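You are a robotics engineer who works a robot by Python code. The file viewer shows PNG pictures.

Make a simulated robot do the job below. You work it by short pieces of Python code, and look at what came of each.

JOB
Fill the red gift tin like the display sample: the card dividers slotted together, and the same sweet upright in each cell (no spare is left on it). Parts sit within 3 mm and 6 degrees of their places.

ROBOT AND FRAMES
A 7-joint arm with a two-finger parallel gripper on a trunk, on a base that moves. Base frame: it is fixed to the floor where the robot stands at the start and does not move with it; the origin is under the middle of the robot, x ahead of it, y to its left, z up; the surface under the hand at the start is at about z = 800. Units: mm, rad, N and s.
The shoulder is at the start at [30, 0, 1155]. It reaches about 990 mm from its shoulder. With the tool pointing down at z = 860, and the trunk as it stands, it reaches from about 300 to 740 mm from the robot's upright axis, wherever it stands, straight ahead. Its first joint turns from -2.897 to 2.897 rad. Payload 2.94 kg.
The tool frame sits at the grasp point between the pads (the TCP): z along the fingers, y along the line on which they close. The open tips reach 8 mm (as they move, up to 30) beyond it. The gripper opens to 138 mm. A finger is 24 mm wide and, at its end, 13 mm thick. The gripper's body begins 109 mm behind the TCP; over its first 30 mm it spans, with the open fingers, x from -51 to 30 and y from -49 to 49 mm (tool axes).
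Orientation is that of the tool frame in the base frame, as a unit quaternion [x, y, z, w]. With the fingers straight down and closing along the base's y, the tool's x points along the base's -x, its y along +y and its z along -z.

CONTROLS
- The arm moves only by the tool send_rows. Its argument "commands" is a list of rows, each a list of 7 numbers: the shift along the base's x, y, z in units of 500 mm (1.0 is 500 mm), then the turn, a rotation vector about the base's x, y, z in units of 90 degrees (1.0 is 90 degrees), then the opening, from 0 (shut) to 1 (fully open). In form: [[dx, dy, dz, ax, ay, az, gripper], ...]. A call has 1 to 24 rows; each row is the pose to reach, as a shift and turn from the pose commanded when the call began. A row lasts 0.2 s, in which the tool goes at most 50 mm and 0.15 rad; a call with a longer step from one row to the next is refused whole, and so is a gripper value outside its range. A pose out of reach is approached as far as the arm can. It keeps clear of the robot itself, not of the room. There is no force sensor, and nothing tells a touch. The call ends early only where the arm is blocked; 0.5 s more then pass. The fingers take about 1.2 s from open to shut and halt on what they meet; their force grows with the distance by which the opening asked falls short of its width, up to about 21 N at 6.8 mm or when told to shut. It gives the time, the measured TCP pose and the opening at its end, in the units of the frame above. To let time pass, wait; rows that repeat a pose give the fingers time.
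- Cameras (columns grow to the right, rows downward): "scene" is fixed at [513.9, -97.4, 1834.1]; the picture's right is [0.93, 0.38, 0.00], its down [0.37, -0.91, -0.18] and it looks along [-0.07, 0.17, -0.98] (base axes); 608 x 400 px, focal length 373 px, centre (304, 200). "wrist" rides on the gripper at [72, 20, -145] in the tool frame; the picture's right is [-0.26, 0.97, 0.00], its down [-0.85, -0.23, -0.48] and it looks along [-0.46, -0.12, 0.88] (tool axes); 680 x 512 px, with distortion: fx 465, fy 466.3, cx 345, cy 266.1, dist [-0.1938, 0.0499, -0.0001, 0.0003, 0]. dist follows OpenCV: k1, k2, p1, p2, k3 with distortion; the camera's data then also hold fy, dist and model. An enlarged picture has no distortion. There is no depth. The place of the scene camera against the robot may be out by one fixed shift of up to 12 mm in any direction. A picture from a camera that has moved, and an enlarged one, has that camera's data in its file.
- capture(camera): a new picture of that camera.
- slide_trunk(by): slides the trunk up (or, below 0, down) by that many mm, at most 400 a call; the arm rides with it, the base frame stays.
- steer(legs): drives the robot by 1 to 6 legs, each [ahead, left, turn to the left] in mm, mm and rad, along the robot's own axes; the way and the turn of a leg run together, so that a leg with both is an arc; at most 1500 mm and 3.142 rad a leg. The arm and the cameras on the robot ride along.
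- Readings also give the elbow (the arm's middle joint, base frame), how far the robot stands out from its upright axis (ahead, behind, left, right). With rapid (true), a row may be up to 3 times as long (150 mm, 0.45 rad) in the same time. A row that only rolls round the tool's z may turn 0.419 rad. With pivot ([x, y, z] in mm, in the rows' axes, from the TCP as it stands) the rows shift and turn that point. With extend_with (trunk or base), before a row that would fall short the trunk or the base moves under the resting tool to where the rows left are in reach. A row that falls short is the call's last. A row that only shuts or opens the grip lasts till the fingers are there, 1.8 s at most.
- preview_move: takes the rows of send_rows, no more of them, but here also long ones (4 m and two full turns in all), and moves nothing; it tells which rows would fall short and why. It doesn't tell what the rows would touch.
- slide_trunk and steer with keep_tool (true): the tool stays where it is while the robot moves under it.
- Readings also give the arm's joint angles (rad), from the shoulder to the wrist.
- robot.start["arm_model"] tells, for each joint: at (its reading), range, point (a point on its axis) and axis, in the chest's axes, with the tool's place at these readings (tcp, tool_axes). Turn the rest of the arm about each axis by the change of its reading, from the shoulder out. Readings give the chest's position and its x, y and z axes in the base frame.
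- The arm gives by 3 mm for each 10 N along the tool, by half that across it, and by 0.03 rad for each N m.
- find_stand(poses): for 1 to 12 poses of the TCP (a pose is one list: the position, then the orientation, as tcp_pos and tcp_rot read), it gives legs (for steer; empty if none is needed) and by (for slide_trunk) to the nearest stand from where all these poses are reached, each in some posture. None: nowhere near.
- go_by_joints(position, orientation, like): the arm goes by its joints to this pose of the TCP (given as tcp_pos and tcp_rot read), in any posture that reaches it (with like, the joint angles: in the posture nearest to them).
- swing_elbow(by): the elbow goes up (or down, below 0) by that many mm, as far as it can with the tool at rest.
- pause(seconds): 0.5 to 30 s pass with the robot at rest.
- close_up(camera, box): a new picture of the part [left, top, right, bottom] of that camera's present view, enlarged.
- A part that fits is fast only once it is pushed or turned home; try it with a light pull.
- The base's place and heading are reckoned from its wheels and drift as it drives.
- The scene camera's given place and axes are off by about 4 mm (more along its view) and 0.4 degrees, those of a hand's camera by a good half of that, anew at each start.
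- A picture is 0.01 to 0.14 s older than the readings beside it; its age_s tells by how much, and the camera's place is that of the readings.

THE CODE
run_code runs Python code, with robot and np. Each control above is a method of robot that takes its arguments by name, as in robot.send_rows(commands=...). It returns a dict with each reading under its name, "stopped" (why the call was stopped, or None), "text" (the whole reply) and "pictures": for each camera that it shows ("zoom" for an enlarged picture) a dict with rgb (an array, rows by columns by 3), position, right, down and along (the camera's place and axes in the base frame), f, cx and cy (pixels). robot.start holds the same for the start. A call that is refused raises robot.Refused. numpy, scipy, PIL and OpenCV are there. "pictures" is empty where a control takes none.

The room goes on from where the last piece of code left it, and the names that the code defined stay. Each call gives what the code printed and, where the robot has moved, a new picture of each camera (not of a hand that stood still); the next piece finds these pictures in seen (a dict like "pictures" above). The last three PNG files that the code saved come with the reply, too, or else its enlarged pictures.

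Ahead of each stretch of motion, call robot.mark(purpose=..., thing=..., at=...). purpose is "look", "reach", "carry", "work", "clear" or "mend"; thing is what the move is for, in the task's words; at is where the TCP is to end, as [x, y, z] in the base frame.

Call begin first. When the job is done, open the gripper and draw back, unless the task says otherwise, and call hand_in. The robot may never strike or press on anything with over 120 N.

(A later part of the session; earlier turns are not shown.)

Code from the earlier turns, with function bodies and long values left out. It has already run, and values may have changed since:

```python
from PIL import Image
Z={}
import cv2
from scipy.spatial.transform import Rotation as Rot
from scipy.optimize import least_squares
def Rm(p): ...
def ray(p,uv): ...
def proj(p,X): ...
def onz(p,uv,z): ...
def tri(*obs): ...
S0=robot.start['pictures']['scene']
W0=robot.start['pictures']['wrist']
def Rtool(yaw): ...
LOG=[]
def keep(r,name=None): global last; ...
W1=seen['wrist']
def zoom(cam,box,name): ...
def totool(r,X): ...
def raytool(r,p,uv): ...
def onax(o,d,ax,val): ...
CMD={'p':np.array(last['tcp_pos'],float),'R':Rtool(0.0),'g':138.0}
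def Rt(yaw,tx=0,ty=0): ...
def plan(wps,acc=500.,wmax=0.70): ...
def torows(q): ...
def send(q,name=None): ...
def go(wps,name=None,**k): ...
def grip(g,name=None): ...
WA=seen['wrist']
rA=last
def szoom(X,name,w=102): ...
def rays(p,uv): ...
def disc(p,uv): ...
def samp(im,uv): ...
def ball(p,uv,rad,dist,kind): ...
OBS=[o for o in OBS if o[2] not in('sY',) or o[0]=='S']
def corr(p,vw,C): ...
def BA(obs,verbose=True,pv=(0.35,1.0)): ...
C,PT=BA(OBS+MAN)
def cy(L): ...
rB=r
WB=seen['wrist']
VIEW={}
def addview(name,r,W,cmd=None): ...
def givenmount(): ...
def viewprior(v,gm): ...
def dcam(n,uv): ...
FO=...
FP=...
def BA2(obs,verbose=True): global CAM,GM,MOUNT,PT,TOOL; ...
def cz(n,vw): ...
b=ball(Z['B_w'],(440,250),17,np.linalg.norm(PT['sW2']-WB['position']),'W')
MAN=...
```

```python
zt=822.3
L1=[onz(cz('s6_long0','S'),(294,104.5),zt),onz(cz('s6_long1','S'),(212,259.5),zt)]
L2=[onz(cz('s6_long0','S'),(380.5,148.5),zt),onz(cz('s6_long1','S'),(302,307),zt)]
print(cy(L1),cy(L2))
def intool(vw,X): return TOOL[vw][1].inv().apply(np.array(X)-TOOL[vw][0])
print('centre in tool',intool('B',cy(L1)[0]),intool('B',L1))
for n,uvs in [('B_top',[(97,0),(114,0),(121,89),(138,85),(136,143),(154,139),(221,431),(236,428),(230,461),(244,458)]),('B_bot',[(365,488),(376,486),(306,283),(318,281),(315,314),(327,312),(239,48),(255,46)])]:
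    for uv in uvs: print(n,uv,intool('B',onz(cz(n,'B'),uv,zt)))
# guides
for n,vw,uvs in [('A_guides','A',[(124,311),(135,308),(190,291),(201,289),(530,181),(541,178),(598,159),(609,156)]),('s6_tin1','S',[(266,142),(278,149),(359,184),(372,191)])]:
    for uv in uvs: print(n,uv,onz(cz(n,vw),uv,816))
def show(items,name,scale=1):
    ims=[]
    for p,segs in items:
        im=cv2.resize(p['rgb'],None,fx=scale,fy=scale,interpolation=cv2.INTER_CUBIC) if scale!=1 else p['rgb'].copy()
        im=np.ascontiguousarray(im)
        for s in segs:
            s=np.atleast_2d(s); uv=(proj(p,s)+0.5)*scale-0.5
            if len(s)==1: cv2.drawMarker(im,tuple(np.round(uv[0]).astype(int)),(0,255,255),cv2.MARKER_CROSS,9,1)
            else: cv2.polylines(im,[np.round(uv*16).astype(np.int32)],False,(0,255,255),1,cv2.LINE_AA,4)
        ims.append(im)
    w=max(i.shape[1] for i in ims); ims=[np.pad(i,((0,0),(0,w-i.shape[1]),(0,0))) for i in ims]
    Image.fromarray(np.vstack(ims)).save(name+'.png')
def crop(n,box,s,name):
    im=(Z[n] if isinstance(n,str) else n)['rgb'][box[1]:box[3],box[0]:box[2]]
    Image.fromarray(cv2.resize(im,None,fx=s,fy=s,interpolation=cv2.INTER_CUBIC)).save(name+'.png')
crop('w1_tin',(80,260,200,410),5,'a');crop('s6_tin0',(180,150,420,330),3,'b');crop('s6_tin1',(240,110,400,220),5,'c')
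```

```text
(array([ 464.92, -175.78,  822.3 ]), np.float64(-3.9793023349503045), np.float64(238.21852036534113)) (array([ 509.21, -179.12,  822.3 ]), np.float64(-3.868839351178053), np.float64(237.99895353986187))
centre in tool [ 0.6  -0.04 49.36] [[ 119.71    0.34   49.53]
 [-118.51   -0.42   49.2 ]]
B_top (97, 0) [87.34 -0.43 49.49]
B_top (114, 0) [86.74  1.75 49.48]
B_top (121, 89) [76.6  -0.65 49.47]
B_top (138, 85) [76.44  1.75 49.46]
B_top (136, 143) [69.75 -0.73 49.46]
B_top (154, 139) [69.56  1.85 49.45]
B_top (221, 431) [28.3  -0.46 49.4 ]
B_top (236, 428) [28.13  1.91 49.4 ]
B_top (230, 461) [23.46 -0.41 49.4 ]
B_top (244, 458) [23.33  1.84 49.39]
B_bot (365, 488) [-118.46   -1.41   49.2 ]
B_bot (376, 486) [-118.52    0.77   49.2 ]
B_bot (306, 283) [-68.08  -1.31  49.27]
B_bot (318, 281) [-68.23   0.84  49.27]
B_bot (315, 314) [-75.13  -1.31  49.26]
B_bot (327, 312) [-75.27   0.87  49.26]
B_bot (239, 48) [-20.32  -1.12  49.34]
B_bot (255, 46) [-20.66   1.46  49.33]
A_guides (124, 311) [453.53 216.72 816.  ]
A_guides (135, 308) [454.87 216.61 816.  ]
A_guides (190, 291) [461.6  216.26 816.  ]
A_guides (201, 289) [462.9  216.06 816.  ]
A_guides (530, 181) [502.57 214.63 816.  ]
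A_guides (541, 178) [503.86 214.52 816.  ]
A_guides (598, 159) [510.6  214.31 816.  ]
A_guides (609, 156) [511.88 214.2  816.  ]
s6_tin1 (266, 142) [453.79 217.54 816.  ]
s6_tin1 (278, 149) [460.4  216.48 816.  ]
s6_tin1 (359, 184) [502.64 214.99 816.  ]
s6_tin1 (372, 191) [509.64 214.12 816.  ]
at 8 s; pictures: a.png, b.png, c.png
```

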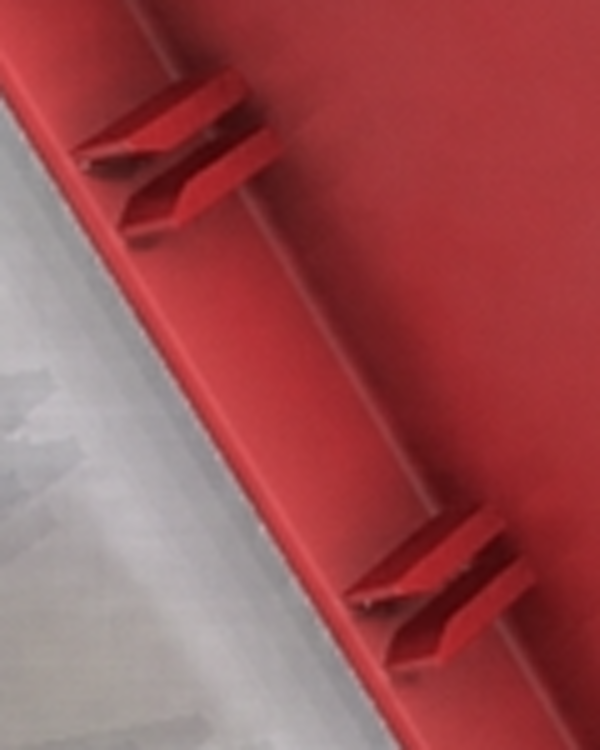

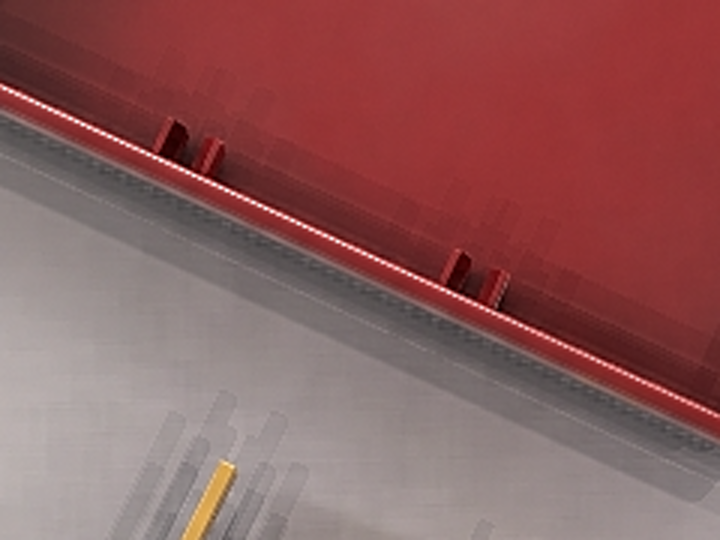

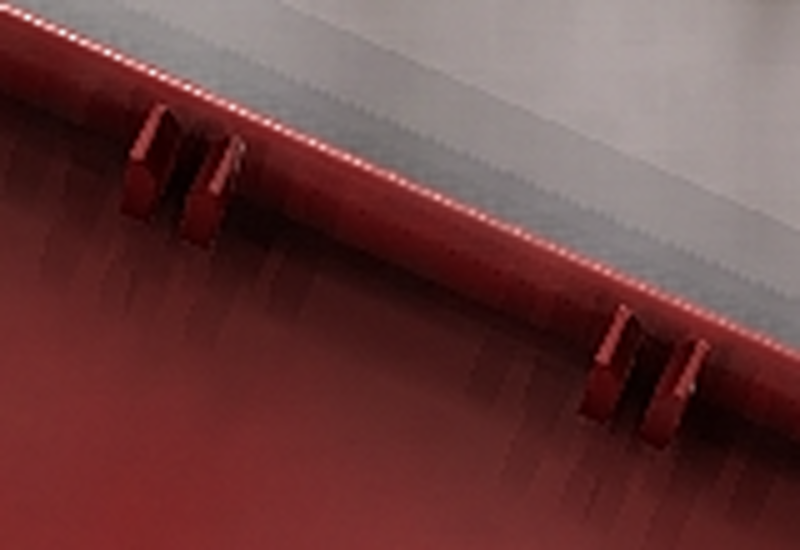

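```python
def uc(box,s,uv): return (box[0]+(uv[0]+.5)/s-.5, box[1]+(uv[1]+.5)/s-.5)
G=[]
for a,b in zip([(133,143),(175,221),(396,587),(438,664)],[(172,118),(213,139),(460,250),(500,270)]):
    X,e=tri((cz('w1_tin','1'),uc((80,260),5,a)),(cz('s6_tin0','S'),uc((180,150),3,b)));G.append(X);print('S ribs',X,e)
for a,b,c in zip([(129.5,309.5),(195.5,290),(535.5,179.5),(603.5,157.5)],[(133,157),(207,190),(599,358),(672,390)],[(300,0)]*4):
    X,e=tri((cz('A_guides','A'),a),(cz('s6_tin1','S'),uc((240,110),5,b)));G.append(X);print('N ribs',X,e)
print('floor10',tri((cz('w1_tin','1'),(218,447)),(cz('A_bot','A'),(594,192)),(cz('w_tinL','0'),(375,466))))
print('floor11',tri((cz('w1_tin','1'),(643,357)),(cz('A_top','A'),(597,62)),(cz('w_tinR','0'),(349,463))))
print('rim10',tri((cz('w1_tin','1'),(197,468)),(cz('A_bot','A'),(629,231)),(cz('w_tinL','0'),(365,498))))
print('rim00',tri((cz('w1_tin','1'),(37,204)),(cz('A_bot','A'),(53,363)),(cz('w_tinL','0'),(199,58))))
crop('w_tinR',(270,160,380,390),4,'a');crop('w_tinL',(240,160,370,390),4,'b')
```

```text
S ribs [444.85 -11.09 818.88] [0.09 0.09]
S ribs [452.39 -11.6  819.41] [0.35 0.35]
S ribs [493.33 -13.21 819.16] [0.37 0.37]
S ribs [500.95 -13.5  820.13] [0.45 0.45]
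N ribs [454.17 216.67 820.43] [0.19 0.19]
N ribs [462.04 216.15 820.99] [0.28 0.28]
N ribs [502.5  214.6  821.79] [0.1 0.1]
N ribs [510.2  214.22 822.21] [0.25 0.25]
floor10 (array([543.53, -20.69, 802.82]), array([0.54, 0.57, 0.06]))
floor11 (array([549.46, 216.91, 813.2 ]), array([1.12, 1.55, 0.77]))
rim10 (array([544.9 , -21.84, 821.55]), array([0.86, 0.88, 0.41]))
rim00 (array([400.29, -16.93, 819.62]), array([0.19, 0.18, 0.26]))
at 8 s; pictures: a.png, b.png
```

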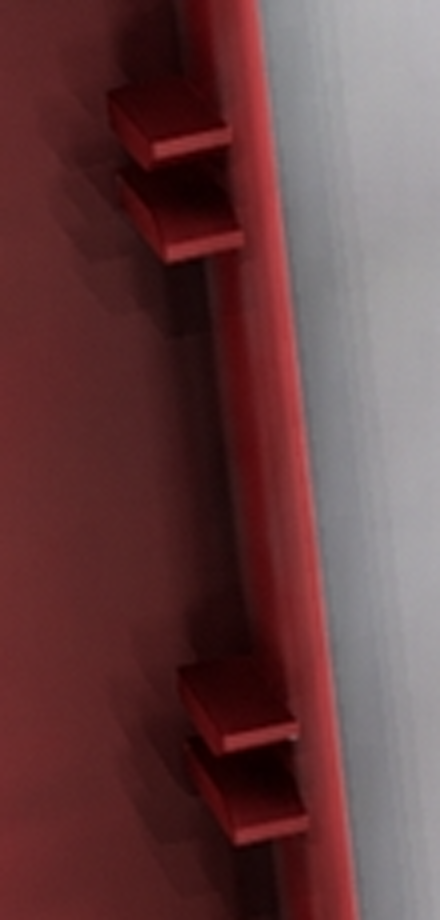

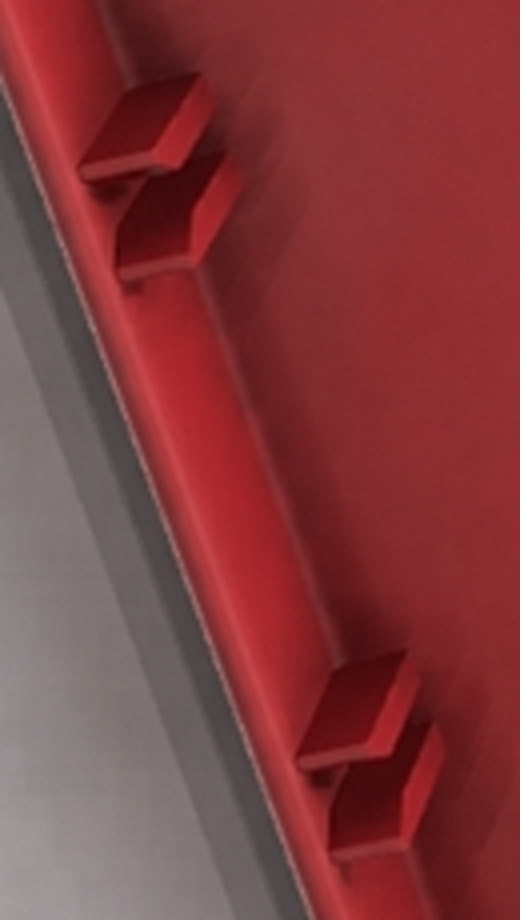

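```python
for i,(a,b) in enumerate(zip([(133,143),(175,221),(396,587),(438,664)],[(172,118),(213,139),(460,250),(500,270)])):
    MAN+=[('1','w1_tin','gs%d'%i,uc((80,260),5,a),0.4),('S','s6_tin0','gs%d'%i,uc((180,150),3,b),0.3)]
for i,a in enumerate([(154,158),(190,260),(369,749),(402,846)]): MAN.append(('0','w_tinL','gs%d'%i,uc((240,160),4,a),0.25))
for i,(a,b,c) in enumerate(zip([(129.5,309.5),(195.5,290),(535.5,179.5),(603.5,157.5)],[(133,157),(207,190),(599,358),(672,390)],[(154,152),(167,255),(223,743),(236,836)])):
    MAN+=[('A','A_guides','gn%d'%i,a,0.15),('S','s6_tin1','gn%d'%i,uc((240,110),5,b),0.3),('0','w_tinR','gn%d'%i,uc((270,160),4,c),0.25)]
MAN=[m if not(m[2] in('t00','t01','t10','t11')) else m[:4]+(1.0,) for m in MAN]
BA2(OBS+MAN,1)
for k in sorted(PT):
    if k[0]=='g': print(k,PT[k])
gs=np.array([PT['gs%d'%i] for i in range(4)]);gn=np.array([PT['gn%d'%i] for i in range(4)])
print('tin',cy([gn.mean(0),gs.mean(0)]))
def off(vw):
    c=VIEW[vw]['cmd']; return TOOL[vw][0]-c[0], TOOL[vw][1]*Rot.from_quat(c[1]).inv()
op,oR=off('B')
cL1=TOOL['B'][0]+TOOL['B'][1].apply([0.6,0.15,49.36]); print(cL1,op)
robot.mark(purpose='reach',thing='first long card divider',at=[465,-176,841])
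q=plan([dict(p=cL1+[0,0,19]-op,R=oR.inv()*Rtool(-90-4.05),v=90)])
q=np.vstack([q,np.r_[q[-1][:6],0]])
r=send(q,'graspL1')
```

```text
mount [  70.08   17.25 -145.81] finger [ 13.14  13.99 -26.84  -5.97  25.56 -46.18  -0.06] fres [ 0.   -0.04  0.    0.    0.07  0.01  0.02  0.02  0.    0.03 -0.03 -0.01 -0.08 -0.03 -0.01 -0.06  0.03  0.01] [-0.08  0.09 -0.03  0.12  0.49 -0.   -0.   -0.03 -0.01  0.27  0.43 -0.07  0.09 -0.48 -0.06  0.33 -0.36 -0.   -0.16 -0.17 -0.02]
M [-1.53 -1.5  -1.36 -5.04 -0.53  2.57] +- [0.4  0.23 0.64 1.   1.21 1.27]
S [ 4.35 -5.23  7.32 -9.58  0.23  1.02] +- [3.16 2.14 1.5  2.08 3.1  1.33]
0 [-1.79 -1.6  -0.11  0.1  -0.62  1.63] +- [0.63 0.55 0.41 1.04 1.1  1.  ]
1 [ 0.06  0.13 -0.14  0.04  0.5   1.3 ] +- [0.45 0.45 0.43 1.01 1.1  1.03]
A [-0.02 -0.16  0.2   0.18  0.09 -0.35] +- [0.39 0.38 0.38 1.12 1.09 0.9 ]
B [-0.01  0.09 -0.01 -0.03 -0.02 -0.96] +- [0.44 0.47 0.45 1.2  1.18 1.24]
A true-cmd [ 0.88 -0.83  0.48] [3.1  2.04 1.3 ]
B true-cmd [-0.94 -1.06 -0.35] [1.58 3.24 1.13]
gn0 [454.25 216.63 819.77]
gn1 [462.18 216.15 820.36]
gn2 [502.67 214.61 819.8 ]
gn3 [510.47 214.28 820.42]
gs0 [445.01 -11.33 819.  ]
gs1 [452.63 -11.68 819.65]
gs2 [493.47 -13.38 819.02]
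gs3 [501.13 -13.58 820.22]
tin (array([477.73, 101.46, 819.78]), np.float64(-2.345244076535579), np.float64(228.10212920623755))
[ 465.09 -175.83  822.29] [-0.94 -1.06 -0.35]
graspL1 10.0 [465.9, -172.8, 843.1] [0.732, 0.682, 0.001, 0.002] 2.4 [0.548, 0.953, -0.326, 1.456, 0.38, 0.791, 0.627] [18.9, 222.1, 1154.8] STOP: None
   rows 4 meas-cmd [-0.13  1.97  1.46] rot mrad [ 0.01 -0.94  1.13]
at 10 s; pictures: scene, wrist
```

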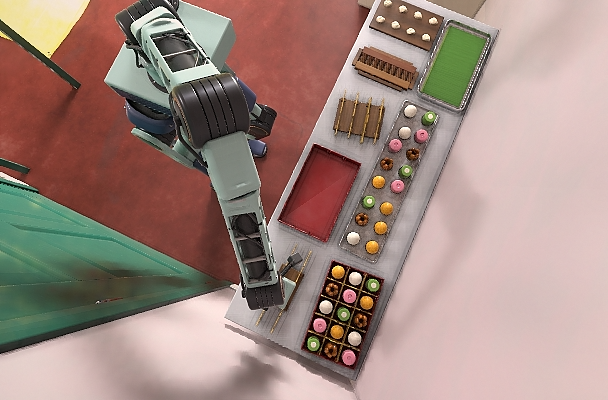

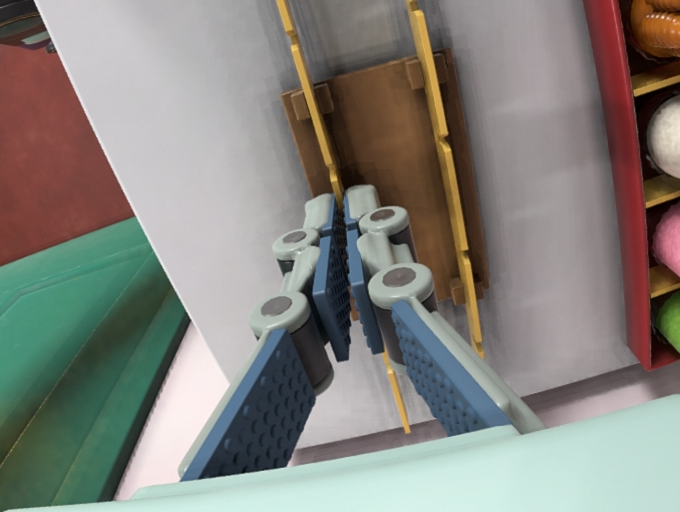

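```python
WC=seen['wrist'];rC=last
addview('C',rC,WC,LOG[-1][1]['cmd'])
print(viewprior(VIEW['C'],GM)[0]-CMD['p'], WC['position']-CMD['R'].apply(GM[0])-CMD['p'])
zoom('wrist',[260,0,470,170],'C_top')
zoom('wrist',[360,330,500,440],'C_bot')
zoom('wrist',[290,140,400,240],'C_mid')
```

```text
[0.06 1.51 1.42] [0.2  1.36 1.24]
at 10 s; pictures: C_top.png, C_bot.png, C_mid.png
```

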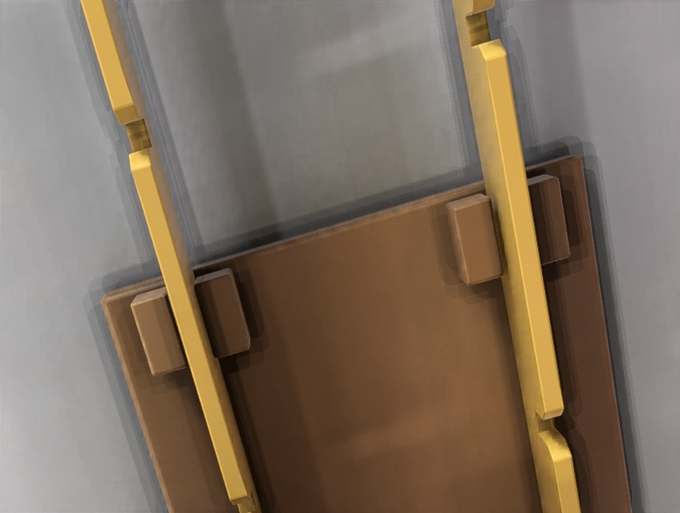

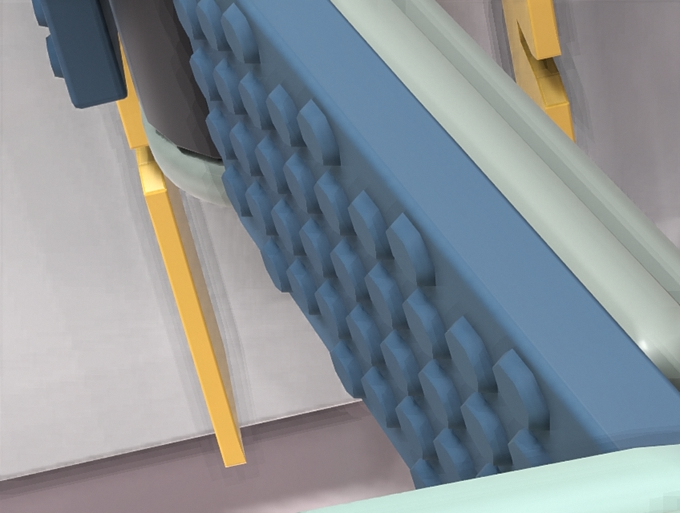

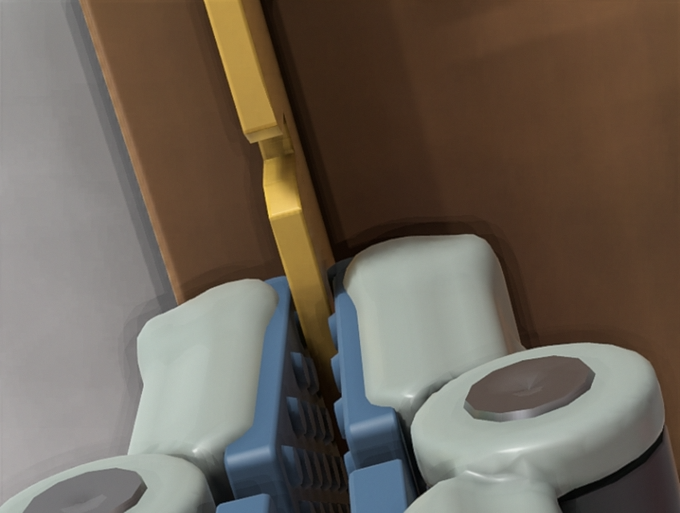

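```python
def fit_in_tool(obs,x0,pri=None,show=True):
    """obs: (zoomname, uv, model point in object frame); pose of object in tool frame"""
    D=np.array([MOUNT[1].apply(dcam(o[0],o[1])) for o in obs]);P=np.array([o[2] for o in obs],float)
    x0=np.array(x0,float);pri=np.array(pri if pri is not None else [5,5,5,10,30,30.])
    def f(x):
        c=Rot.from_rotvec(x[3:]/1000).apply(P)+x[:3]-MOUNT[0]
        e=c-D*(c*D).sum(1)[:,None]; return np.r_[e.ravel()/0.12,(x-x0)/pri]
    s=least_squares(f,x0+1e-3,loss='soft_l1',f_scale=2);sd=np.sqrt(np.diag(np.linalg.inv(s.jac.T@s.jac)))
    if show: print('pose',s.x,'+-',sd,'res',np.linalg.norm(s.fun[:-6].reshape(-1,3),axis=1)*.12)
    return s.x
h=1.2
oB=[('B_top',(121,89),(76.0,-h,0)),('B_top',(138,85),(76,h,0)),('B_top',(136,143),(69.0,-h,0)),('B_top',(154,139),(69,h,0)),('B_top',(221,431),(27.7,-h,0)),('B_top',(236,428),(27.7,h,0)),('B_bot',(365,488),(-119.1,-h,0)),('B_bot',(376,486),(-119.1,h,0)),('B_bot',(315,314),(-76,-h,0)),('B_bot',(327,312),(-76,h,0))]
xB=fit_in_tool(oB,[0,0,49,0,0,0])
oC=[('C_top',(114,111),(76.0,-h,0)),('C_top',(134,106),(76,h,0)),('C_top',(131,170),(69.0,-h,0)),('C_top',(152,165),(69,h,0)),('C_mid',(243,131),(27.7,-h,0)),('C_mid',(275,123),(27.7,h,0)),('C_mid',(270,218),(20.7,-h,0)),('C_mid',(302,209),(20.7,h,0)),('C_bot',(225,467),(-119.1,-h,0)),('C_bot',(246,463),(-119.1,h,0)),('C_bot',(144,195),(-76,-h,0)),('C_bot',(166,192),(-76,h,0))]
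xC=fit_in_tool(oC,[0,0,19,0,0,0])
xC=fit_in_tool(oC,[0,0,19,0,0,0],[5,5,5,10,2,30])
xB=fit_in_tool(oB,[0,0,49,0,0,0],[5,5,5,10,2,30])
```

```text
pose [ 0.52  0.23 49.65 -0.9  -1.68  4.98] +- [0.06 0.05 0.32 9.93 2.91 0.61] res [0.11 0.14 0.23 0.04 0.33 0.36 0.14 0.12 0.15 0.21]
pose [-1.73  0.01 20.73 -0.66 -0.06 -0.04] +- [0.09 0.05 0.31 9.9  2.43 0.56] res [0.16 0.29 0.36 0.23 0.12 0.17 0.12 0.17 0.05 0.08 0.03 0.14]
pose [-1.73  0.01 20.73 -0.66 -0.03 -0.03] +- [0.08 0.04 0.22 9.9  1.55 0.52] res [0.16 0.29 0.36 0.23 0.12 0.17 0.12 0.17 0.05 0.08 0.03 0.14]
pose [ 0.52  0.24 49.53 -0.86 -0.55  5.07] +- [0.06 0.05 0.21 9.93 1.66 0.57] res [0.1  0.15 0.22 0.04 0.33 0.34 0.14 0.13 0.17 0.22]
at 10 s; pictures: none, as the robot has not moved
```

```python
TINc,TINa,_=cy([gn.mean(0),gs.mean(0)])
def tinpt(u,v,z=0): 
    return np.r_[TINc[:2],0]+Rot.from_euler('z',TINa,degrees=True).apply([u,v,z])
def totin(X): return Rot.from_euler('z',-TINa,degrees=True).apply(np.array(X)-np.r_[TINc[:2],0])
ROFF=Rot.from_rotvec(np.array([1.5,1.8,1.2])/1000)
tgt=tinpt(-24.2,1.73,864)
robot.mark(purpose='carry',thing='first long card divider',at=[float(tgt[0]),float(tgt[1]),841])
p0=CMD['p'].copy()
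r=go([dict(p=p0+[0,0,55],r=25,v=130),dict(p=tgt+[0,0,34],R=ROFF.inv()*Rtool(-90+TINa),r=22),dict(p=tgt-[0,0.3,0.7],v=90)],'hovL1')
def view(name):
    W=robot.capture(camera='wrist')['pictures']['wrist']; Z['raw'+name]=W
    addview(name,last,W,LOG[-1][1]['cmd']); p,R=viewprior(VIEW[name],GM)
    print(name,'est-cmd',p-CMD['p'],(R*CMD['R'].inv()).as_rotvec()*1000)
view('D')
```

```text
hovL1 12.6 [453.6, 105.4, 862.7] [0.721, 0.693, -0.001, 0.0] 2.4 [0.016, 0.628, -0.312, 2.07, 0.386, 0.497, 0.995] [19.0, 222.0, 1154.8] STOP: None
   rows 11 meas-cmd [-0.02  1.52 -0.6 ] rot mrad [0.11 3.24 2.53]
D est-cmd [ 0.27  1.5  -0.62] [-0.66  2.69  2.47]
at 13 s; pictures: scene, wrist
```

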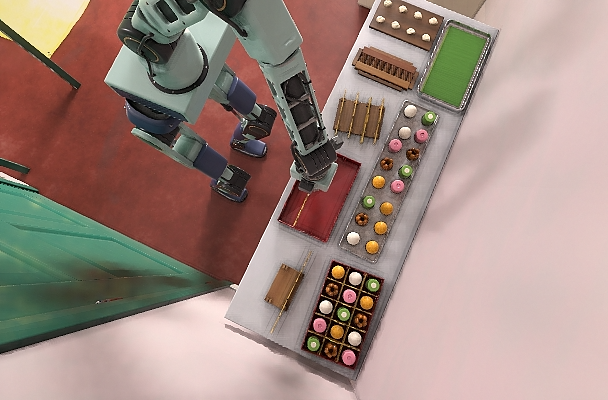

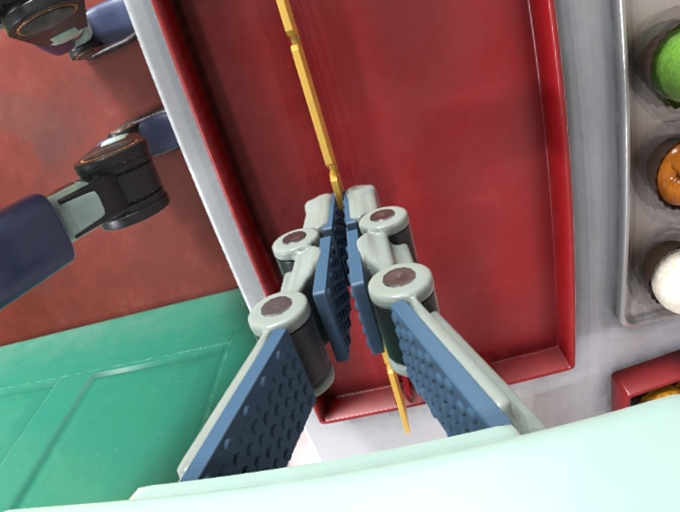

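```python
zoom('wrist',[365,360,450,440],'D_end')
szoom([455,10,825],'sD_end',w=60)
zoom('wrist',[300,330,600,440],'D_wall')
```

```text
at 13 s; pictures: D_end.png, sD_end.png, D_wall.png
```

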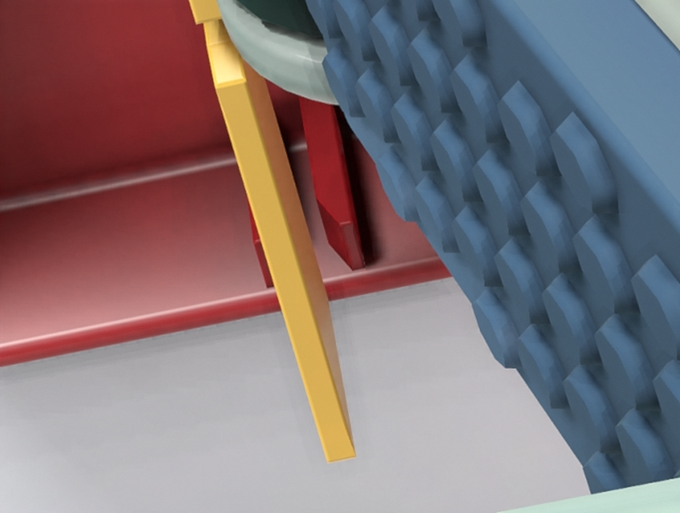

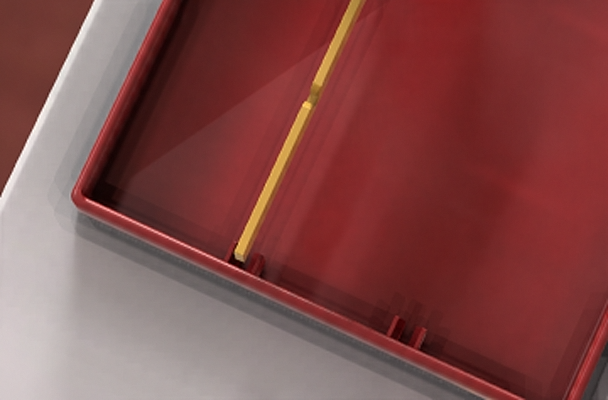

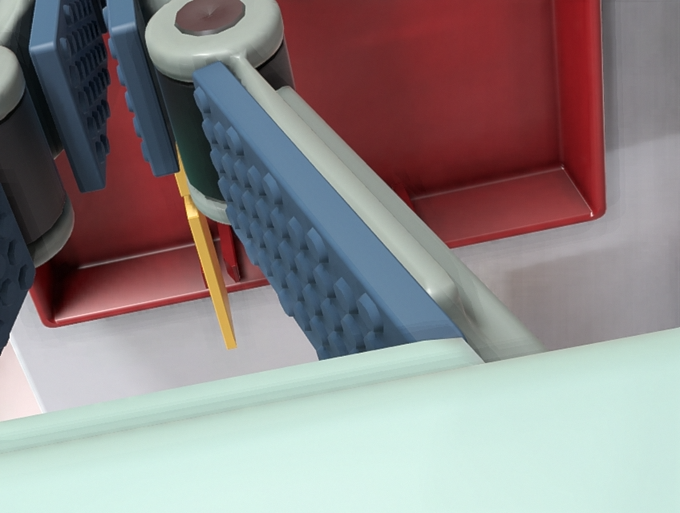

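```python
def setview(name,p,R):
    TOOL[name]=(p,R);CAM[name]=(p+R.apply(MOUNT[0]),(R*MOUNT[1]).as_matrix())
setview('D',*viewprior(VIEW['D'],GM))
def obj(vw,x,P): return TOOL[vw][0]+TOOL[vw][1].apply(Rot.from_rotvec(x[3:]/1000).apply(P)+x[:3])
print('ends by readings',totin(obj('D',xC,[[-119.1,0,0],[119.1,0,0],[-119.1,0,18],[119.1,0,18]])))
print('scene end',totin(onz(cz('sD_end','S'),(239.5,259.5),842)),totin(onz(cz('sD_end','S'),(313,97),842)))
for uv in [(346,224),(358,267),(258,243),(269,285),(200,306),(400,272),(200,322),(400,286)]: print(uv,totin(onz(cz('D_end','D'),uv,819.8)))
print('ribs',totin(gs),totin(gn))
print('corners',[totin(onz(cz('D_wall','D'),uv,820)) for uv in [(48,327),(604,217)]],[totin(onz(cz('D_wall','D'),uv,802)) for uv in [(78,267),(562,168)]])
print('A wall',[totin(onz(cz('A_guides','A'),uv,819.8)) for uv in [(117,254),(184,233),(525,122),(594,101),(350,150),(350,180)]])
print('scene ribs',[totin(onz(cz('sD_end','S'),uv,819.8)) for uv in [(261,256),(398,317),(423,329)]])
xD=fit_in_tool([('D_end',(330,463),(-119.1,-h,0)),('D_end',(355,459),(-119.1,h,0)),('D_end',(217,86),(-76,-h,0)),('D_end',(246,82),(-76,h,0))],xC,[1,.3,.5,5,5,2])
```

```text
ends by readings [[ -23.83 -117.93  842.22]
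 [ -24.14  120.27  841.69]
 [ -23.83 -117.97  824.22]
 [ -24.15  120.23  823.69]]
scene end [ -23.02 -119.82  842.  ] [-23.51 -72.08 842.  ]
(346, 224) [ -19.66 -113.72  819.8 ]
(358, 267) [ -19.65 -119.24  819.8 ]
(258, 243) [ -27.88 -113.86  819.8 ]
(269, 285) [ -28.02 -119.26  819.8 ]
(200, 306) [ -34.75 -120.15  819.8 ]
(400, 272) [ -16.04 -120.89  819.8 ]
(200, 322) [ -35.21 -122.14  819.8 ]
(400, 286) [ -16.37 -122.63  819.8 ]
ribs [[ -28.08 -114.04  819.  ]
 [ -20.44 -114.07  819.65]
 [  20.43 -114.1   819.02]
 [  28.09 -113.99  820.22]] [[-28.17 114.11 819.77]
 [-20.23 113.96 820.36]
 [ 20.3  114.07 819.8 ]
 [ 28.1  114.06 820.42]]
corners [array([ -72.65, -121.78,  820.  ]), array([  74.2 , -122.13,  820.  ])] [array([ -63.83, -119.73,  802.  ]), array([  71.39, -120.09,  802.  ])]
A wall [array([-27.92, 119.98, 819.8 ]), array([-19.85, 119.9 , 819.8 ]), array([ 20.45, 119.91, 819.8 ]), array([ 28.4 , 119.77, 819.8 ]), array([  0.67, 122.68, 819.8 ]), array([ -0.09, 119.81, 819.8 ])]
scene ribs [array([ -19.71, -114.69,  819.8 ]), array([  20.97, -114.26,  819.8 ]), array([  28.46, -114.4 ,  819.8 ])]
pose [-1.7   0.06 20.75 -1.01 -0.52 -0.21] +- [0.38 0.15 0.45 4.99 2.67 1.5 ] res [0.13 0.13 0.11 0.09]
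at 13 s; pictures: none, as the robot has not moved
```

```python
def nudge(du,dv,dz,rot=(0,0,0),name=None,v=40,g=None):
    d=tinpt(du,dv,dz)-tinpt(0,0,0)
    w=dict(p=CMD['p']+d,R=Rot.from_rotvec(np.array(rot)/1000)*CMD['R'],v=v)
    if g is not None: w['g']=g
    return go([w],name)
robot.mark(purpose='carry',thing='first long card divider',at=[453.6,104.2,841])
nudge(0.1,-0.9,-2.7,rot=(1.5,0,-1.2),name='nL1')
view('E');setview('E',*viewprior(VIEW['E'],GM))
print('ends by readings',totin(obj('E',xC,[[-119.1,0,18],[119.1,0,18]])))
zoom('wrist',[365,360,450,440],'E_end')
szoom([455,10,825],'sE_end',w=60)
```

```text
nL1 13.1 [453.2, 105.5, 861.1] [0.721, 0.693, -0.001, 0.0] 2.4 [0.019, 0.634, -0.311, 2.066, 0.389, 0.494, 0.991] [19.1, 222.0, 1154.8] STOP: None
   rows 1 meas-cmd [-0.48  2.52  0.5 ] rot mrad [-1.38  3.24  3.73]
E est-cmd [0.43 2.08 0.24] [-1.68  2.14  3.6 ]
ends by readings [[ -23.58 -118.27  822.32]
 [ -23.88  119.93  821.91]]
at 13 s; pictures: scene, wrist, E_end.png, sE_end.png
```

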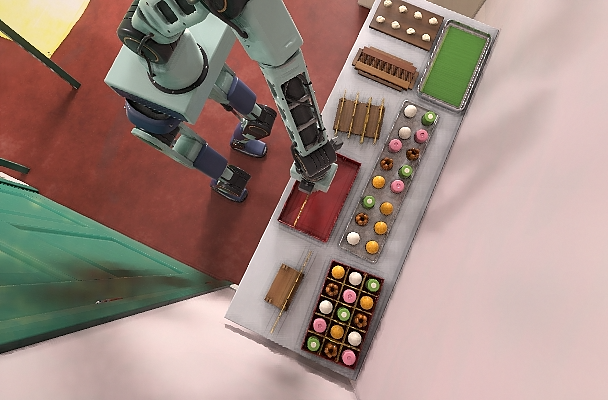

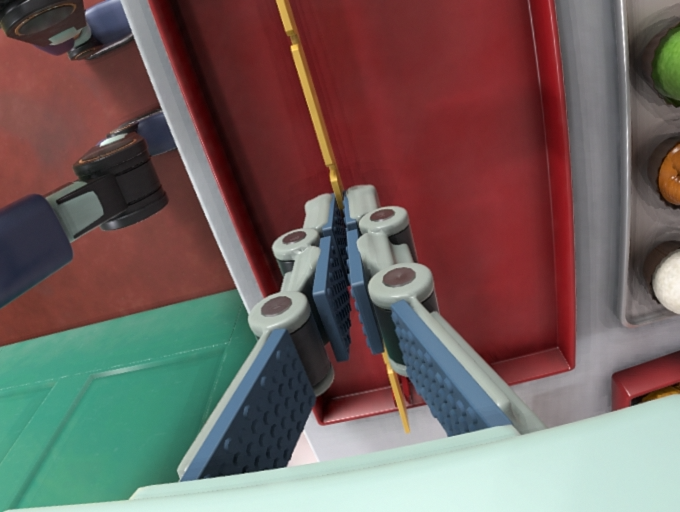

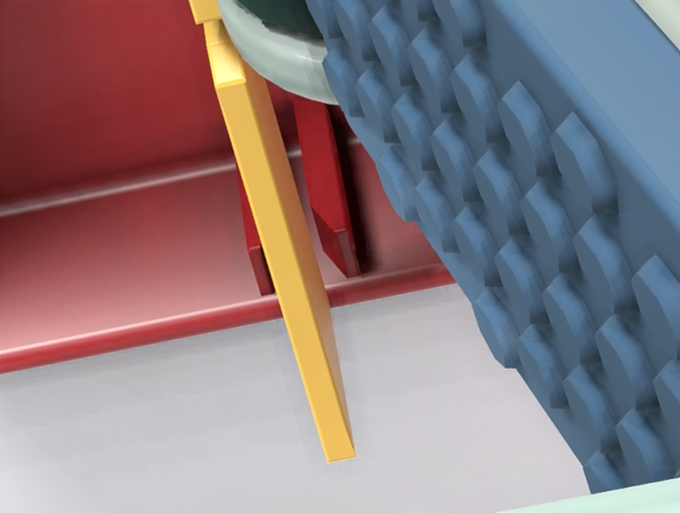

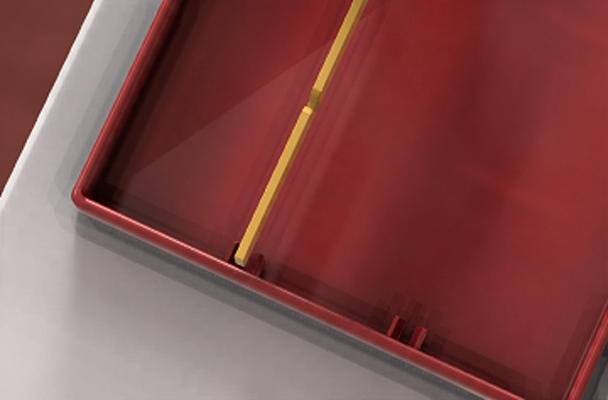

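```python
print('scene',totin(onz(cz('sE_end','S'),(313,101),840.3)),'was',totin(onz(cz('sD_end','S'),(313,97),842)))
for uv in [(339,232),(351,276),(251,251),(262,294)]: print(uv,totin(onz(cz('E_end','E'),uv,819.8)))
crop('sE_end',(200,60,360,300),4,'a')
```

```text
scene [-23.18 -72.84 840.3 ] was [-23.51 -72.08 842.  ]
(339, 232) [ -20.08 -112.92  819.8 ]
(351, 276) [ -20.1  -118.52  819.8 ]
(251, 251) [ -28.24 -113.06  819.8 ]
(262, 294) [ -28.4  -118.54  819.8 ]
at 13 s; pictures: a.png
```

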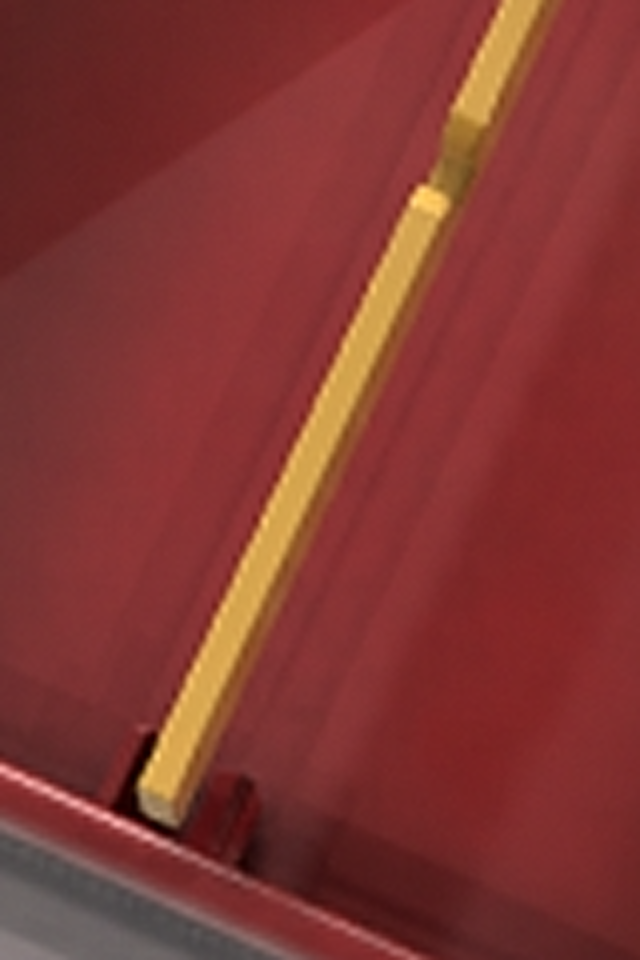

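```python
robot.mark(purpose='work',thing='first long card divider into the guides of the tin',at=[453.6,104.2,840.5])
go([dict(p=CMD['p']+[-0.1,0,-5],v=15),dict(p=CMD['p']+[-0.3,-0.1,-20.8],v=40)],'inL1')
view('F');setview('F',*viewprior(VIEW['F'],GM))
print('ends by readings',totin(obj('F',xC,[[-119.1,0,18],[119.1,0,18]])))
zoom('wrist',[365,360,450,440],'F_end')
szoom([455,10,825],'sF_end',w=60)
```

```text
inL1 14.2 [452.6, 103.4, 839.8] [0.721, 0.693, -0.001, 0.0] 2.4 [0.047, 0.681, -0.281, 2.063, 0.41, 0.449, 0.967] [19.0, 222.0, 1154.8] STOP: None
   rows 4 meas-cmd [-0.78  0.52  0.  ] rot mrad [-1.38  3.24  3.73]
F est-cmd [-0.43  0.13  0.39] [-2.6   3.84  4.11]
ends by readings [[ -24.66 -120.4   801.79]
 [ -25.08  117.8   801.14]]
at 14 s; pictures: scene, wrist, F_end.png, sF_end.png
```

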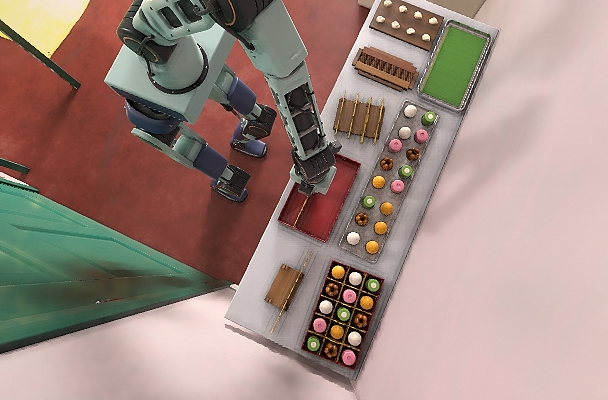

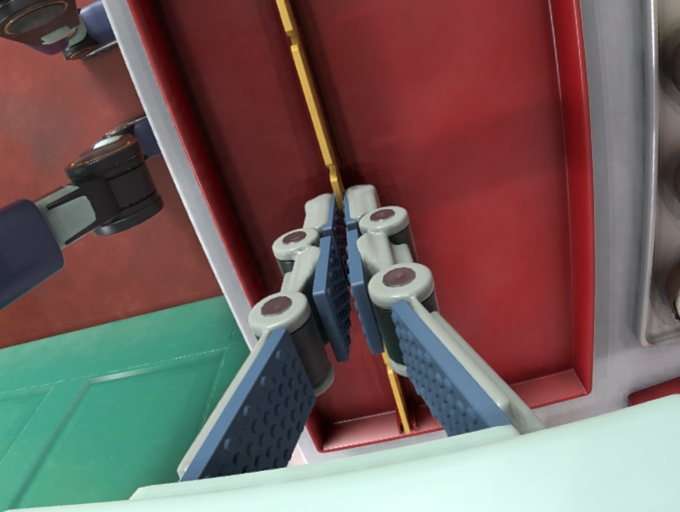

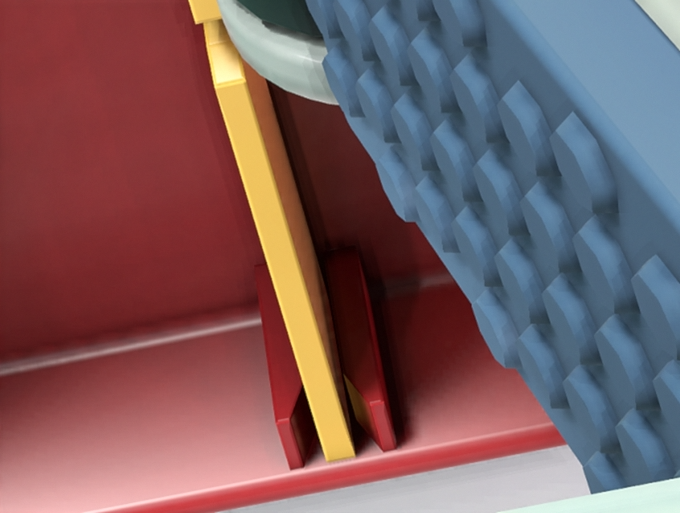

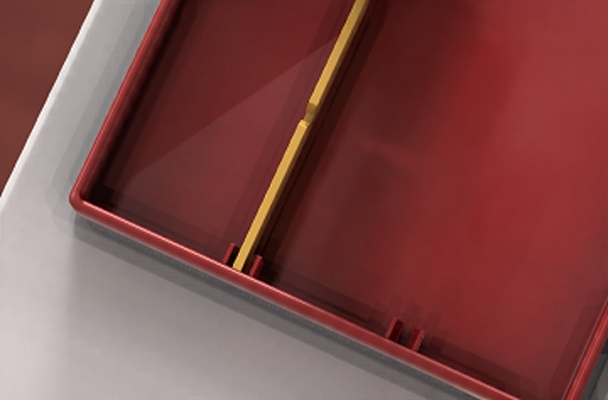

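```python
def release(g,wps,name=None,**k):
    g0=CMD['g'];CMD['g']=g
    q=plan(wps,**k);CMD['g']=g0
    return np.vstack([np.r_[CMD['p'],0,0,0,g],q])
robot.mark(purpose='clear',thing='first long card divider',at=[453,103,875])
grip(22,'relL1')
c2,a2,_=cy(L2)
robot.mark(purpose='reach',thing='second long card divider',at=[float(c2[0]),float(c2[1]),842])
p0=CMD['p'].copy()
tg=c2+[0,-0.5,19]
q=plan([dict(p=p0+[0,0,50],r=25,v=160),dict(p=tg+[0,0,50],R=ROFF.inv()*Rtool(-90+a2),r=25),dict(p=tg,v=100)])
q=np.vstack([q,np.r_[q[-1][:6],0]])
send(q,'graspL2')
view('G');setview('G',*viewprior(VIEW['G'],GM))
zoom('wrist',[260,0,470,170],'G_top')
zoom('wrist',[360,330,500,440],'G_bot')
zoom('wrist',[290,140,400,240],'G_mid')
```

```text
relL1 15.0 [452.8, 102.3, 839.5] [0.722, 0.692, 0.001, 0.001] 22.2 [0.049, 0.682, -0.279, 2.063, 0.414, 0.447, 0.969] [19.0, 222.1, 1154.8] STOP: None
   rows 1 meas-cmd [-0.58 -0.58 -0.3 ] rot mrad [-0.06 -1.03  0.91]
graspL2 18.3 [509.8, -179.3, 839.8] [0.73, 0.683, -0.001, 0.0] 2.5 [0.524, 1.045, -0.335, 1.264, 0.372, 0.892, 0.7] [19.0, 222.0, 1154.8] STOP: None
   rows 12 meas-cmd [ 0.59  0.32 -1.5 ] rot mrad [0.13 3.26 2.22]
G est-cmd [ 0.28  0.09 -0.23] [-0.78  3.85  2.36]
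at 18 s; pictures: scene, wrist, G_top.png, G_bot.png, G_mid.png
```

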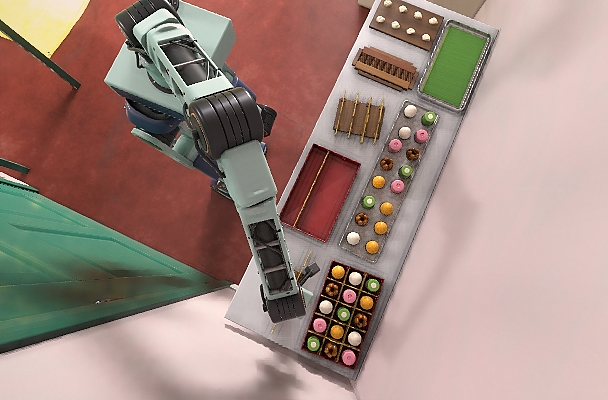

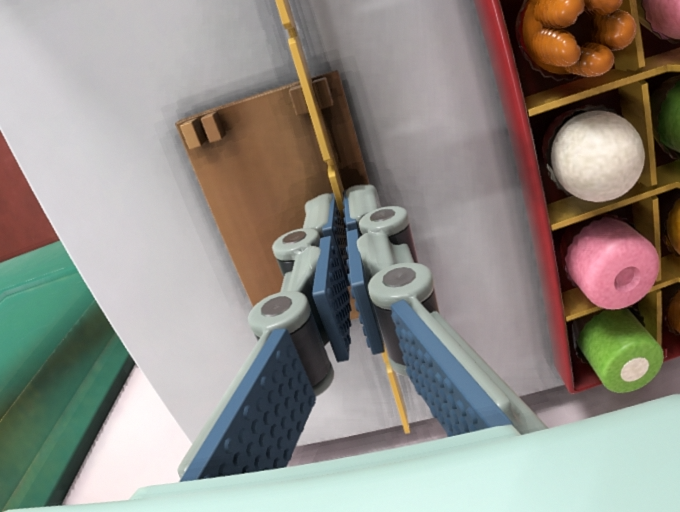

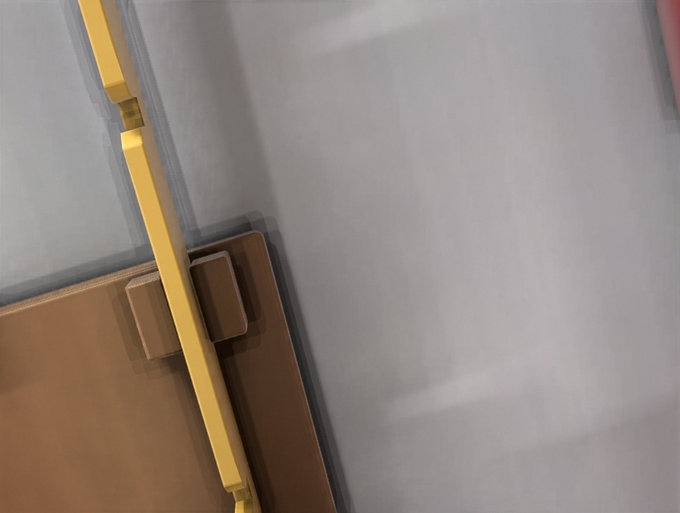

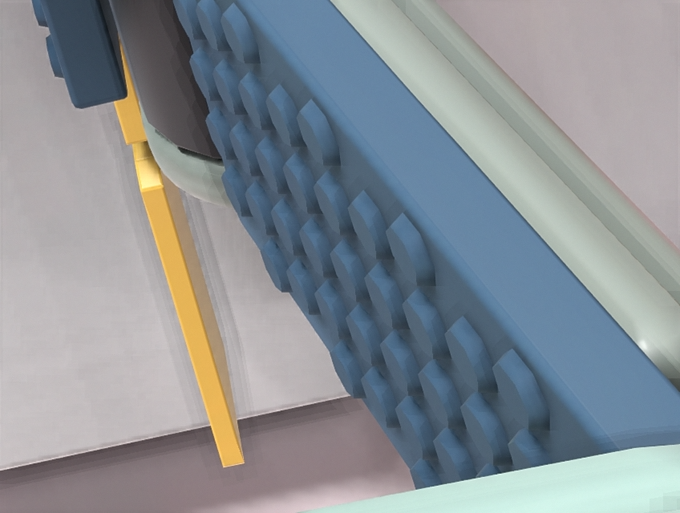

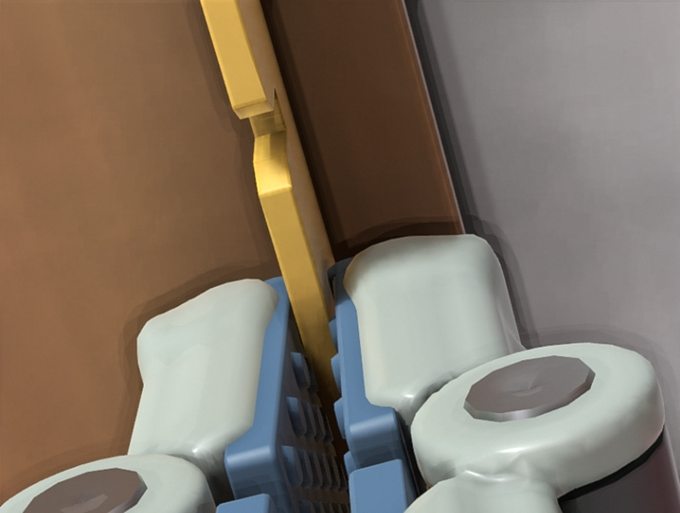

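```python
oG=[('G_top',(105,88),(76.0,-h,0)),('G_top',(125,83),(76,h,0)),('G_top',(123,149),(69.0,-h,0)),('G_top',(143,144),(69,h,0)),('G_mid',(232,108),(27.7,-h,0)),('G_mid',(265,100),(27.7,h,0)),('G_mid',(259,197),(20.7,-h,0)),('G_mid',(291,189),(20.7,h,0)),('G_bot',(224,467),(-119.1,-h,0)),('G_bot',(244,464),(-119.1,h,0)),('G_bot',(141,191),(-76,-h,0)),('G_bot',(162,187),(-76,h,0))]
xG=fit_in_tool(oG,[0,0,19,0,0,0])
TIN0=(TINc.copy(),TINa)
def tin0pt(u,v,z): return np.r_[TIN0[0][:2],0]+Rot.from_euler('z',TIN0[1],degrees=True).apply([u,v,z])
def match(ref,new,uv,half=16,srch=22):
    a=ref['rgb'].astype(np.float32);b=new['rgb'].astype(np.float32)
    fa=cv2.GaussianBlur((a[...,0]-a[...,2])/(a.sum(2)+20),(0,0),0.8);fb=cv2.GaussianBlur((b[...,0]-b[...,2])/(b.sum(2)+20),(0,0),0.8)
    u,v=np.round(uv).astype(int);T=fa[v-half:v+half+1,u-half:u+half+1]
    v0=max(0,v-half-srch);u0=max(0,u-half-srch)
    m=cv2.matchTemplate(fb[v0:v+half+srch+1,u0:u+half+srch+1],T,cv2.TM_CCOEFF_NORMED)
    j,i=np.unravel_index(m.argmax(),m.shape)
    if not(0<i<m.shape[1]-1 and 0<j<m.shape[0]-1): return np.array(uv),0
    di=(m[j,i-1]-m[j,i+1])/(2*(m[j,i-1]-2*m[j,i]+m[j,i+1]));dj=(m[j-1,i]-m[j+1,i])/(2*(m[j-1,i]-2*m[j,i]+m[j+1,i]))
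    return np.array(uv)+[u0+i+di+half-u,v0+j+dj+half-v],m.max()
def tracktin(update=True):
    global TINc,TINa
    szoom([472,0,820],'nt0');szoom([478,200,820],'nt1');A=[];B=[]
    for ref,new,v in (('s6_tin0','nt0',-121.5),('s6_tin1','nt1',121.5)):
        for u in (-73,73):
            X=tin0pt(u,v,820);uv=proj(cz(ref,'S'),X)[0];uv2,sc=match(Z[ref],Z[new],uv,half=12)
            Y=onz(cz(new,'S'),uv2,820);print(u,v,(Y-X)[:2],round(float(sc),3))
            if sc>0.9:A.append(X[:2]);B.append(Y[:2])
    A=np.array(A);B=np.array(B)
    if len(A)>=2 and update:
        a=A-A.mean(0);b=B-B.mean(0);th=np.arctan2((a[:,0]*b[:,1]-a[:,1]*b[:,0]).sum(),(a*b).sum())
        R=np.array([[np.cos(th),-np.sin(th)],[np.sin(th),np.cos(th)]])
        TINc=np.r_[B.mean(0)+R@(TIN0[0][:2]-A.mean(0)),820];TINa=TIN0[1]+np.degrees(th);print('tin',TINc,TINa)
tracktin()
```

```text
pose [ 0.66 -0.03 18.64 -0.99  0.41 -0.39] +- [0.08 0.05 0.28 9.91 2.28 0.55] res [0.11 0.23 0.36 0.24 0.16 0.22 0.1  0.07 0.08 0.08 0.08 0.1 ]
-73 -121.5 [ 8.2  -1.14] 0.888
73 -121.5 [-0.31 -0.57] 0.995
-73 121.5 [-0.88 -0.82] 0.996
73 121.5 [-0.95 -0.52] 0.995
tin [477.11 100.77 820.  ] -2.2120189812809734
at 18 s; pictures: nt0.png, nt1.png
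```

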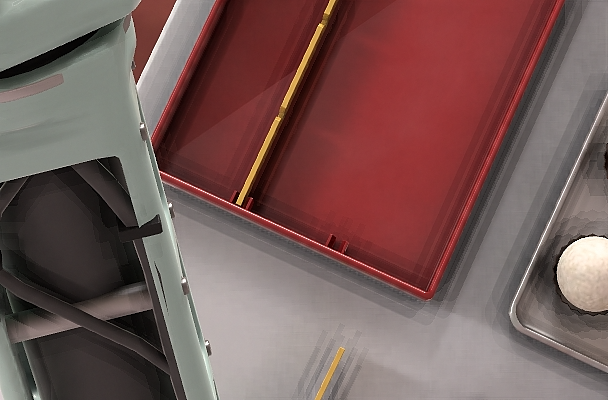

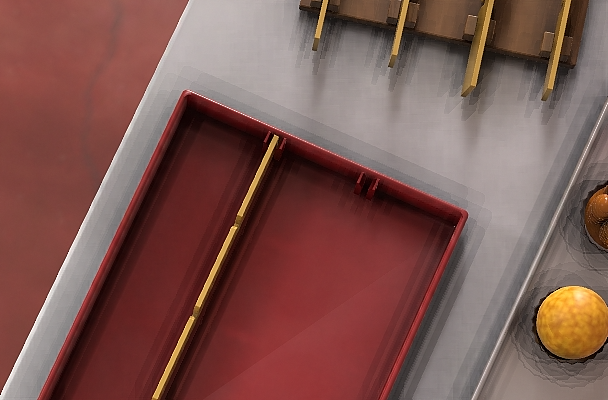

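```python
ROFF=Rot.from_rotvec(np.array([-0.3,2.8,2.6])/1000)
tgt=tinpt(24.2,-0.66,860)
robot.mark(purpose='carry',thing='second long card divider',at=[float(tgt[0]),float(tgt[1]),838.5])
p0=CMD['p'].copy()
r=go([dict(p=p0+[0,0,55],r=25,v=130),dict(p=tgt+[0,-1.2,34],R=ROFF.inv()*Rtool(-90+TINa),r=22),dict(p=tgt-[0,1.2,-0.3],v=90)],'hovL2')
view('H');setview('H',*viewprior(VIEW['H'],GM))
print('ends by readings',totin(obj('H',xG,[[-119.1,0,18],[119.1,0,18]])))
zoom('wrist',[365,360,450,440],'H_end')
szoom([472,0,820],'sH_end')
crop('sH_end',(280,120,420,280),4,'a')
```

```text
hovL2 20.7 [501.7, 100.8, 862.5] [0.721, 0.693, 0.003, 0.0] 2.5 [0.01, 0.712, -0.319, 1.897, 0.382, 0.59, 1.031] [19.1, 222.1, 1154.8] STOP: None
   rows 10 meas-cmd [0.44 2.83 2.2 ] rot mrad [ 3.86 -1.53  1.61]
H est-cmd [1.37 1.98 1.72] [ 1.14 -1.67  1.31]
ends by readings [[  25.58 -118.2   825.14]
 [  25.79  120.    825.62]]
at 21 s; pictures: scene, wrist, H_end.png, sH_end.png, a.png
```

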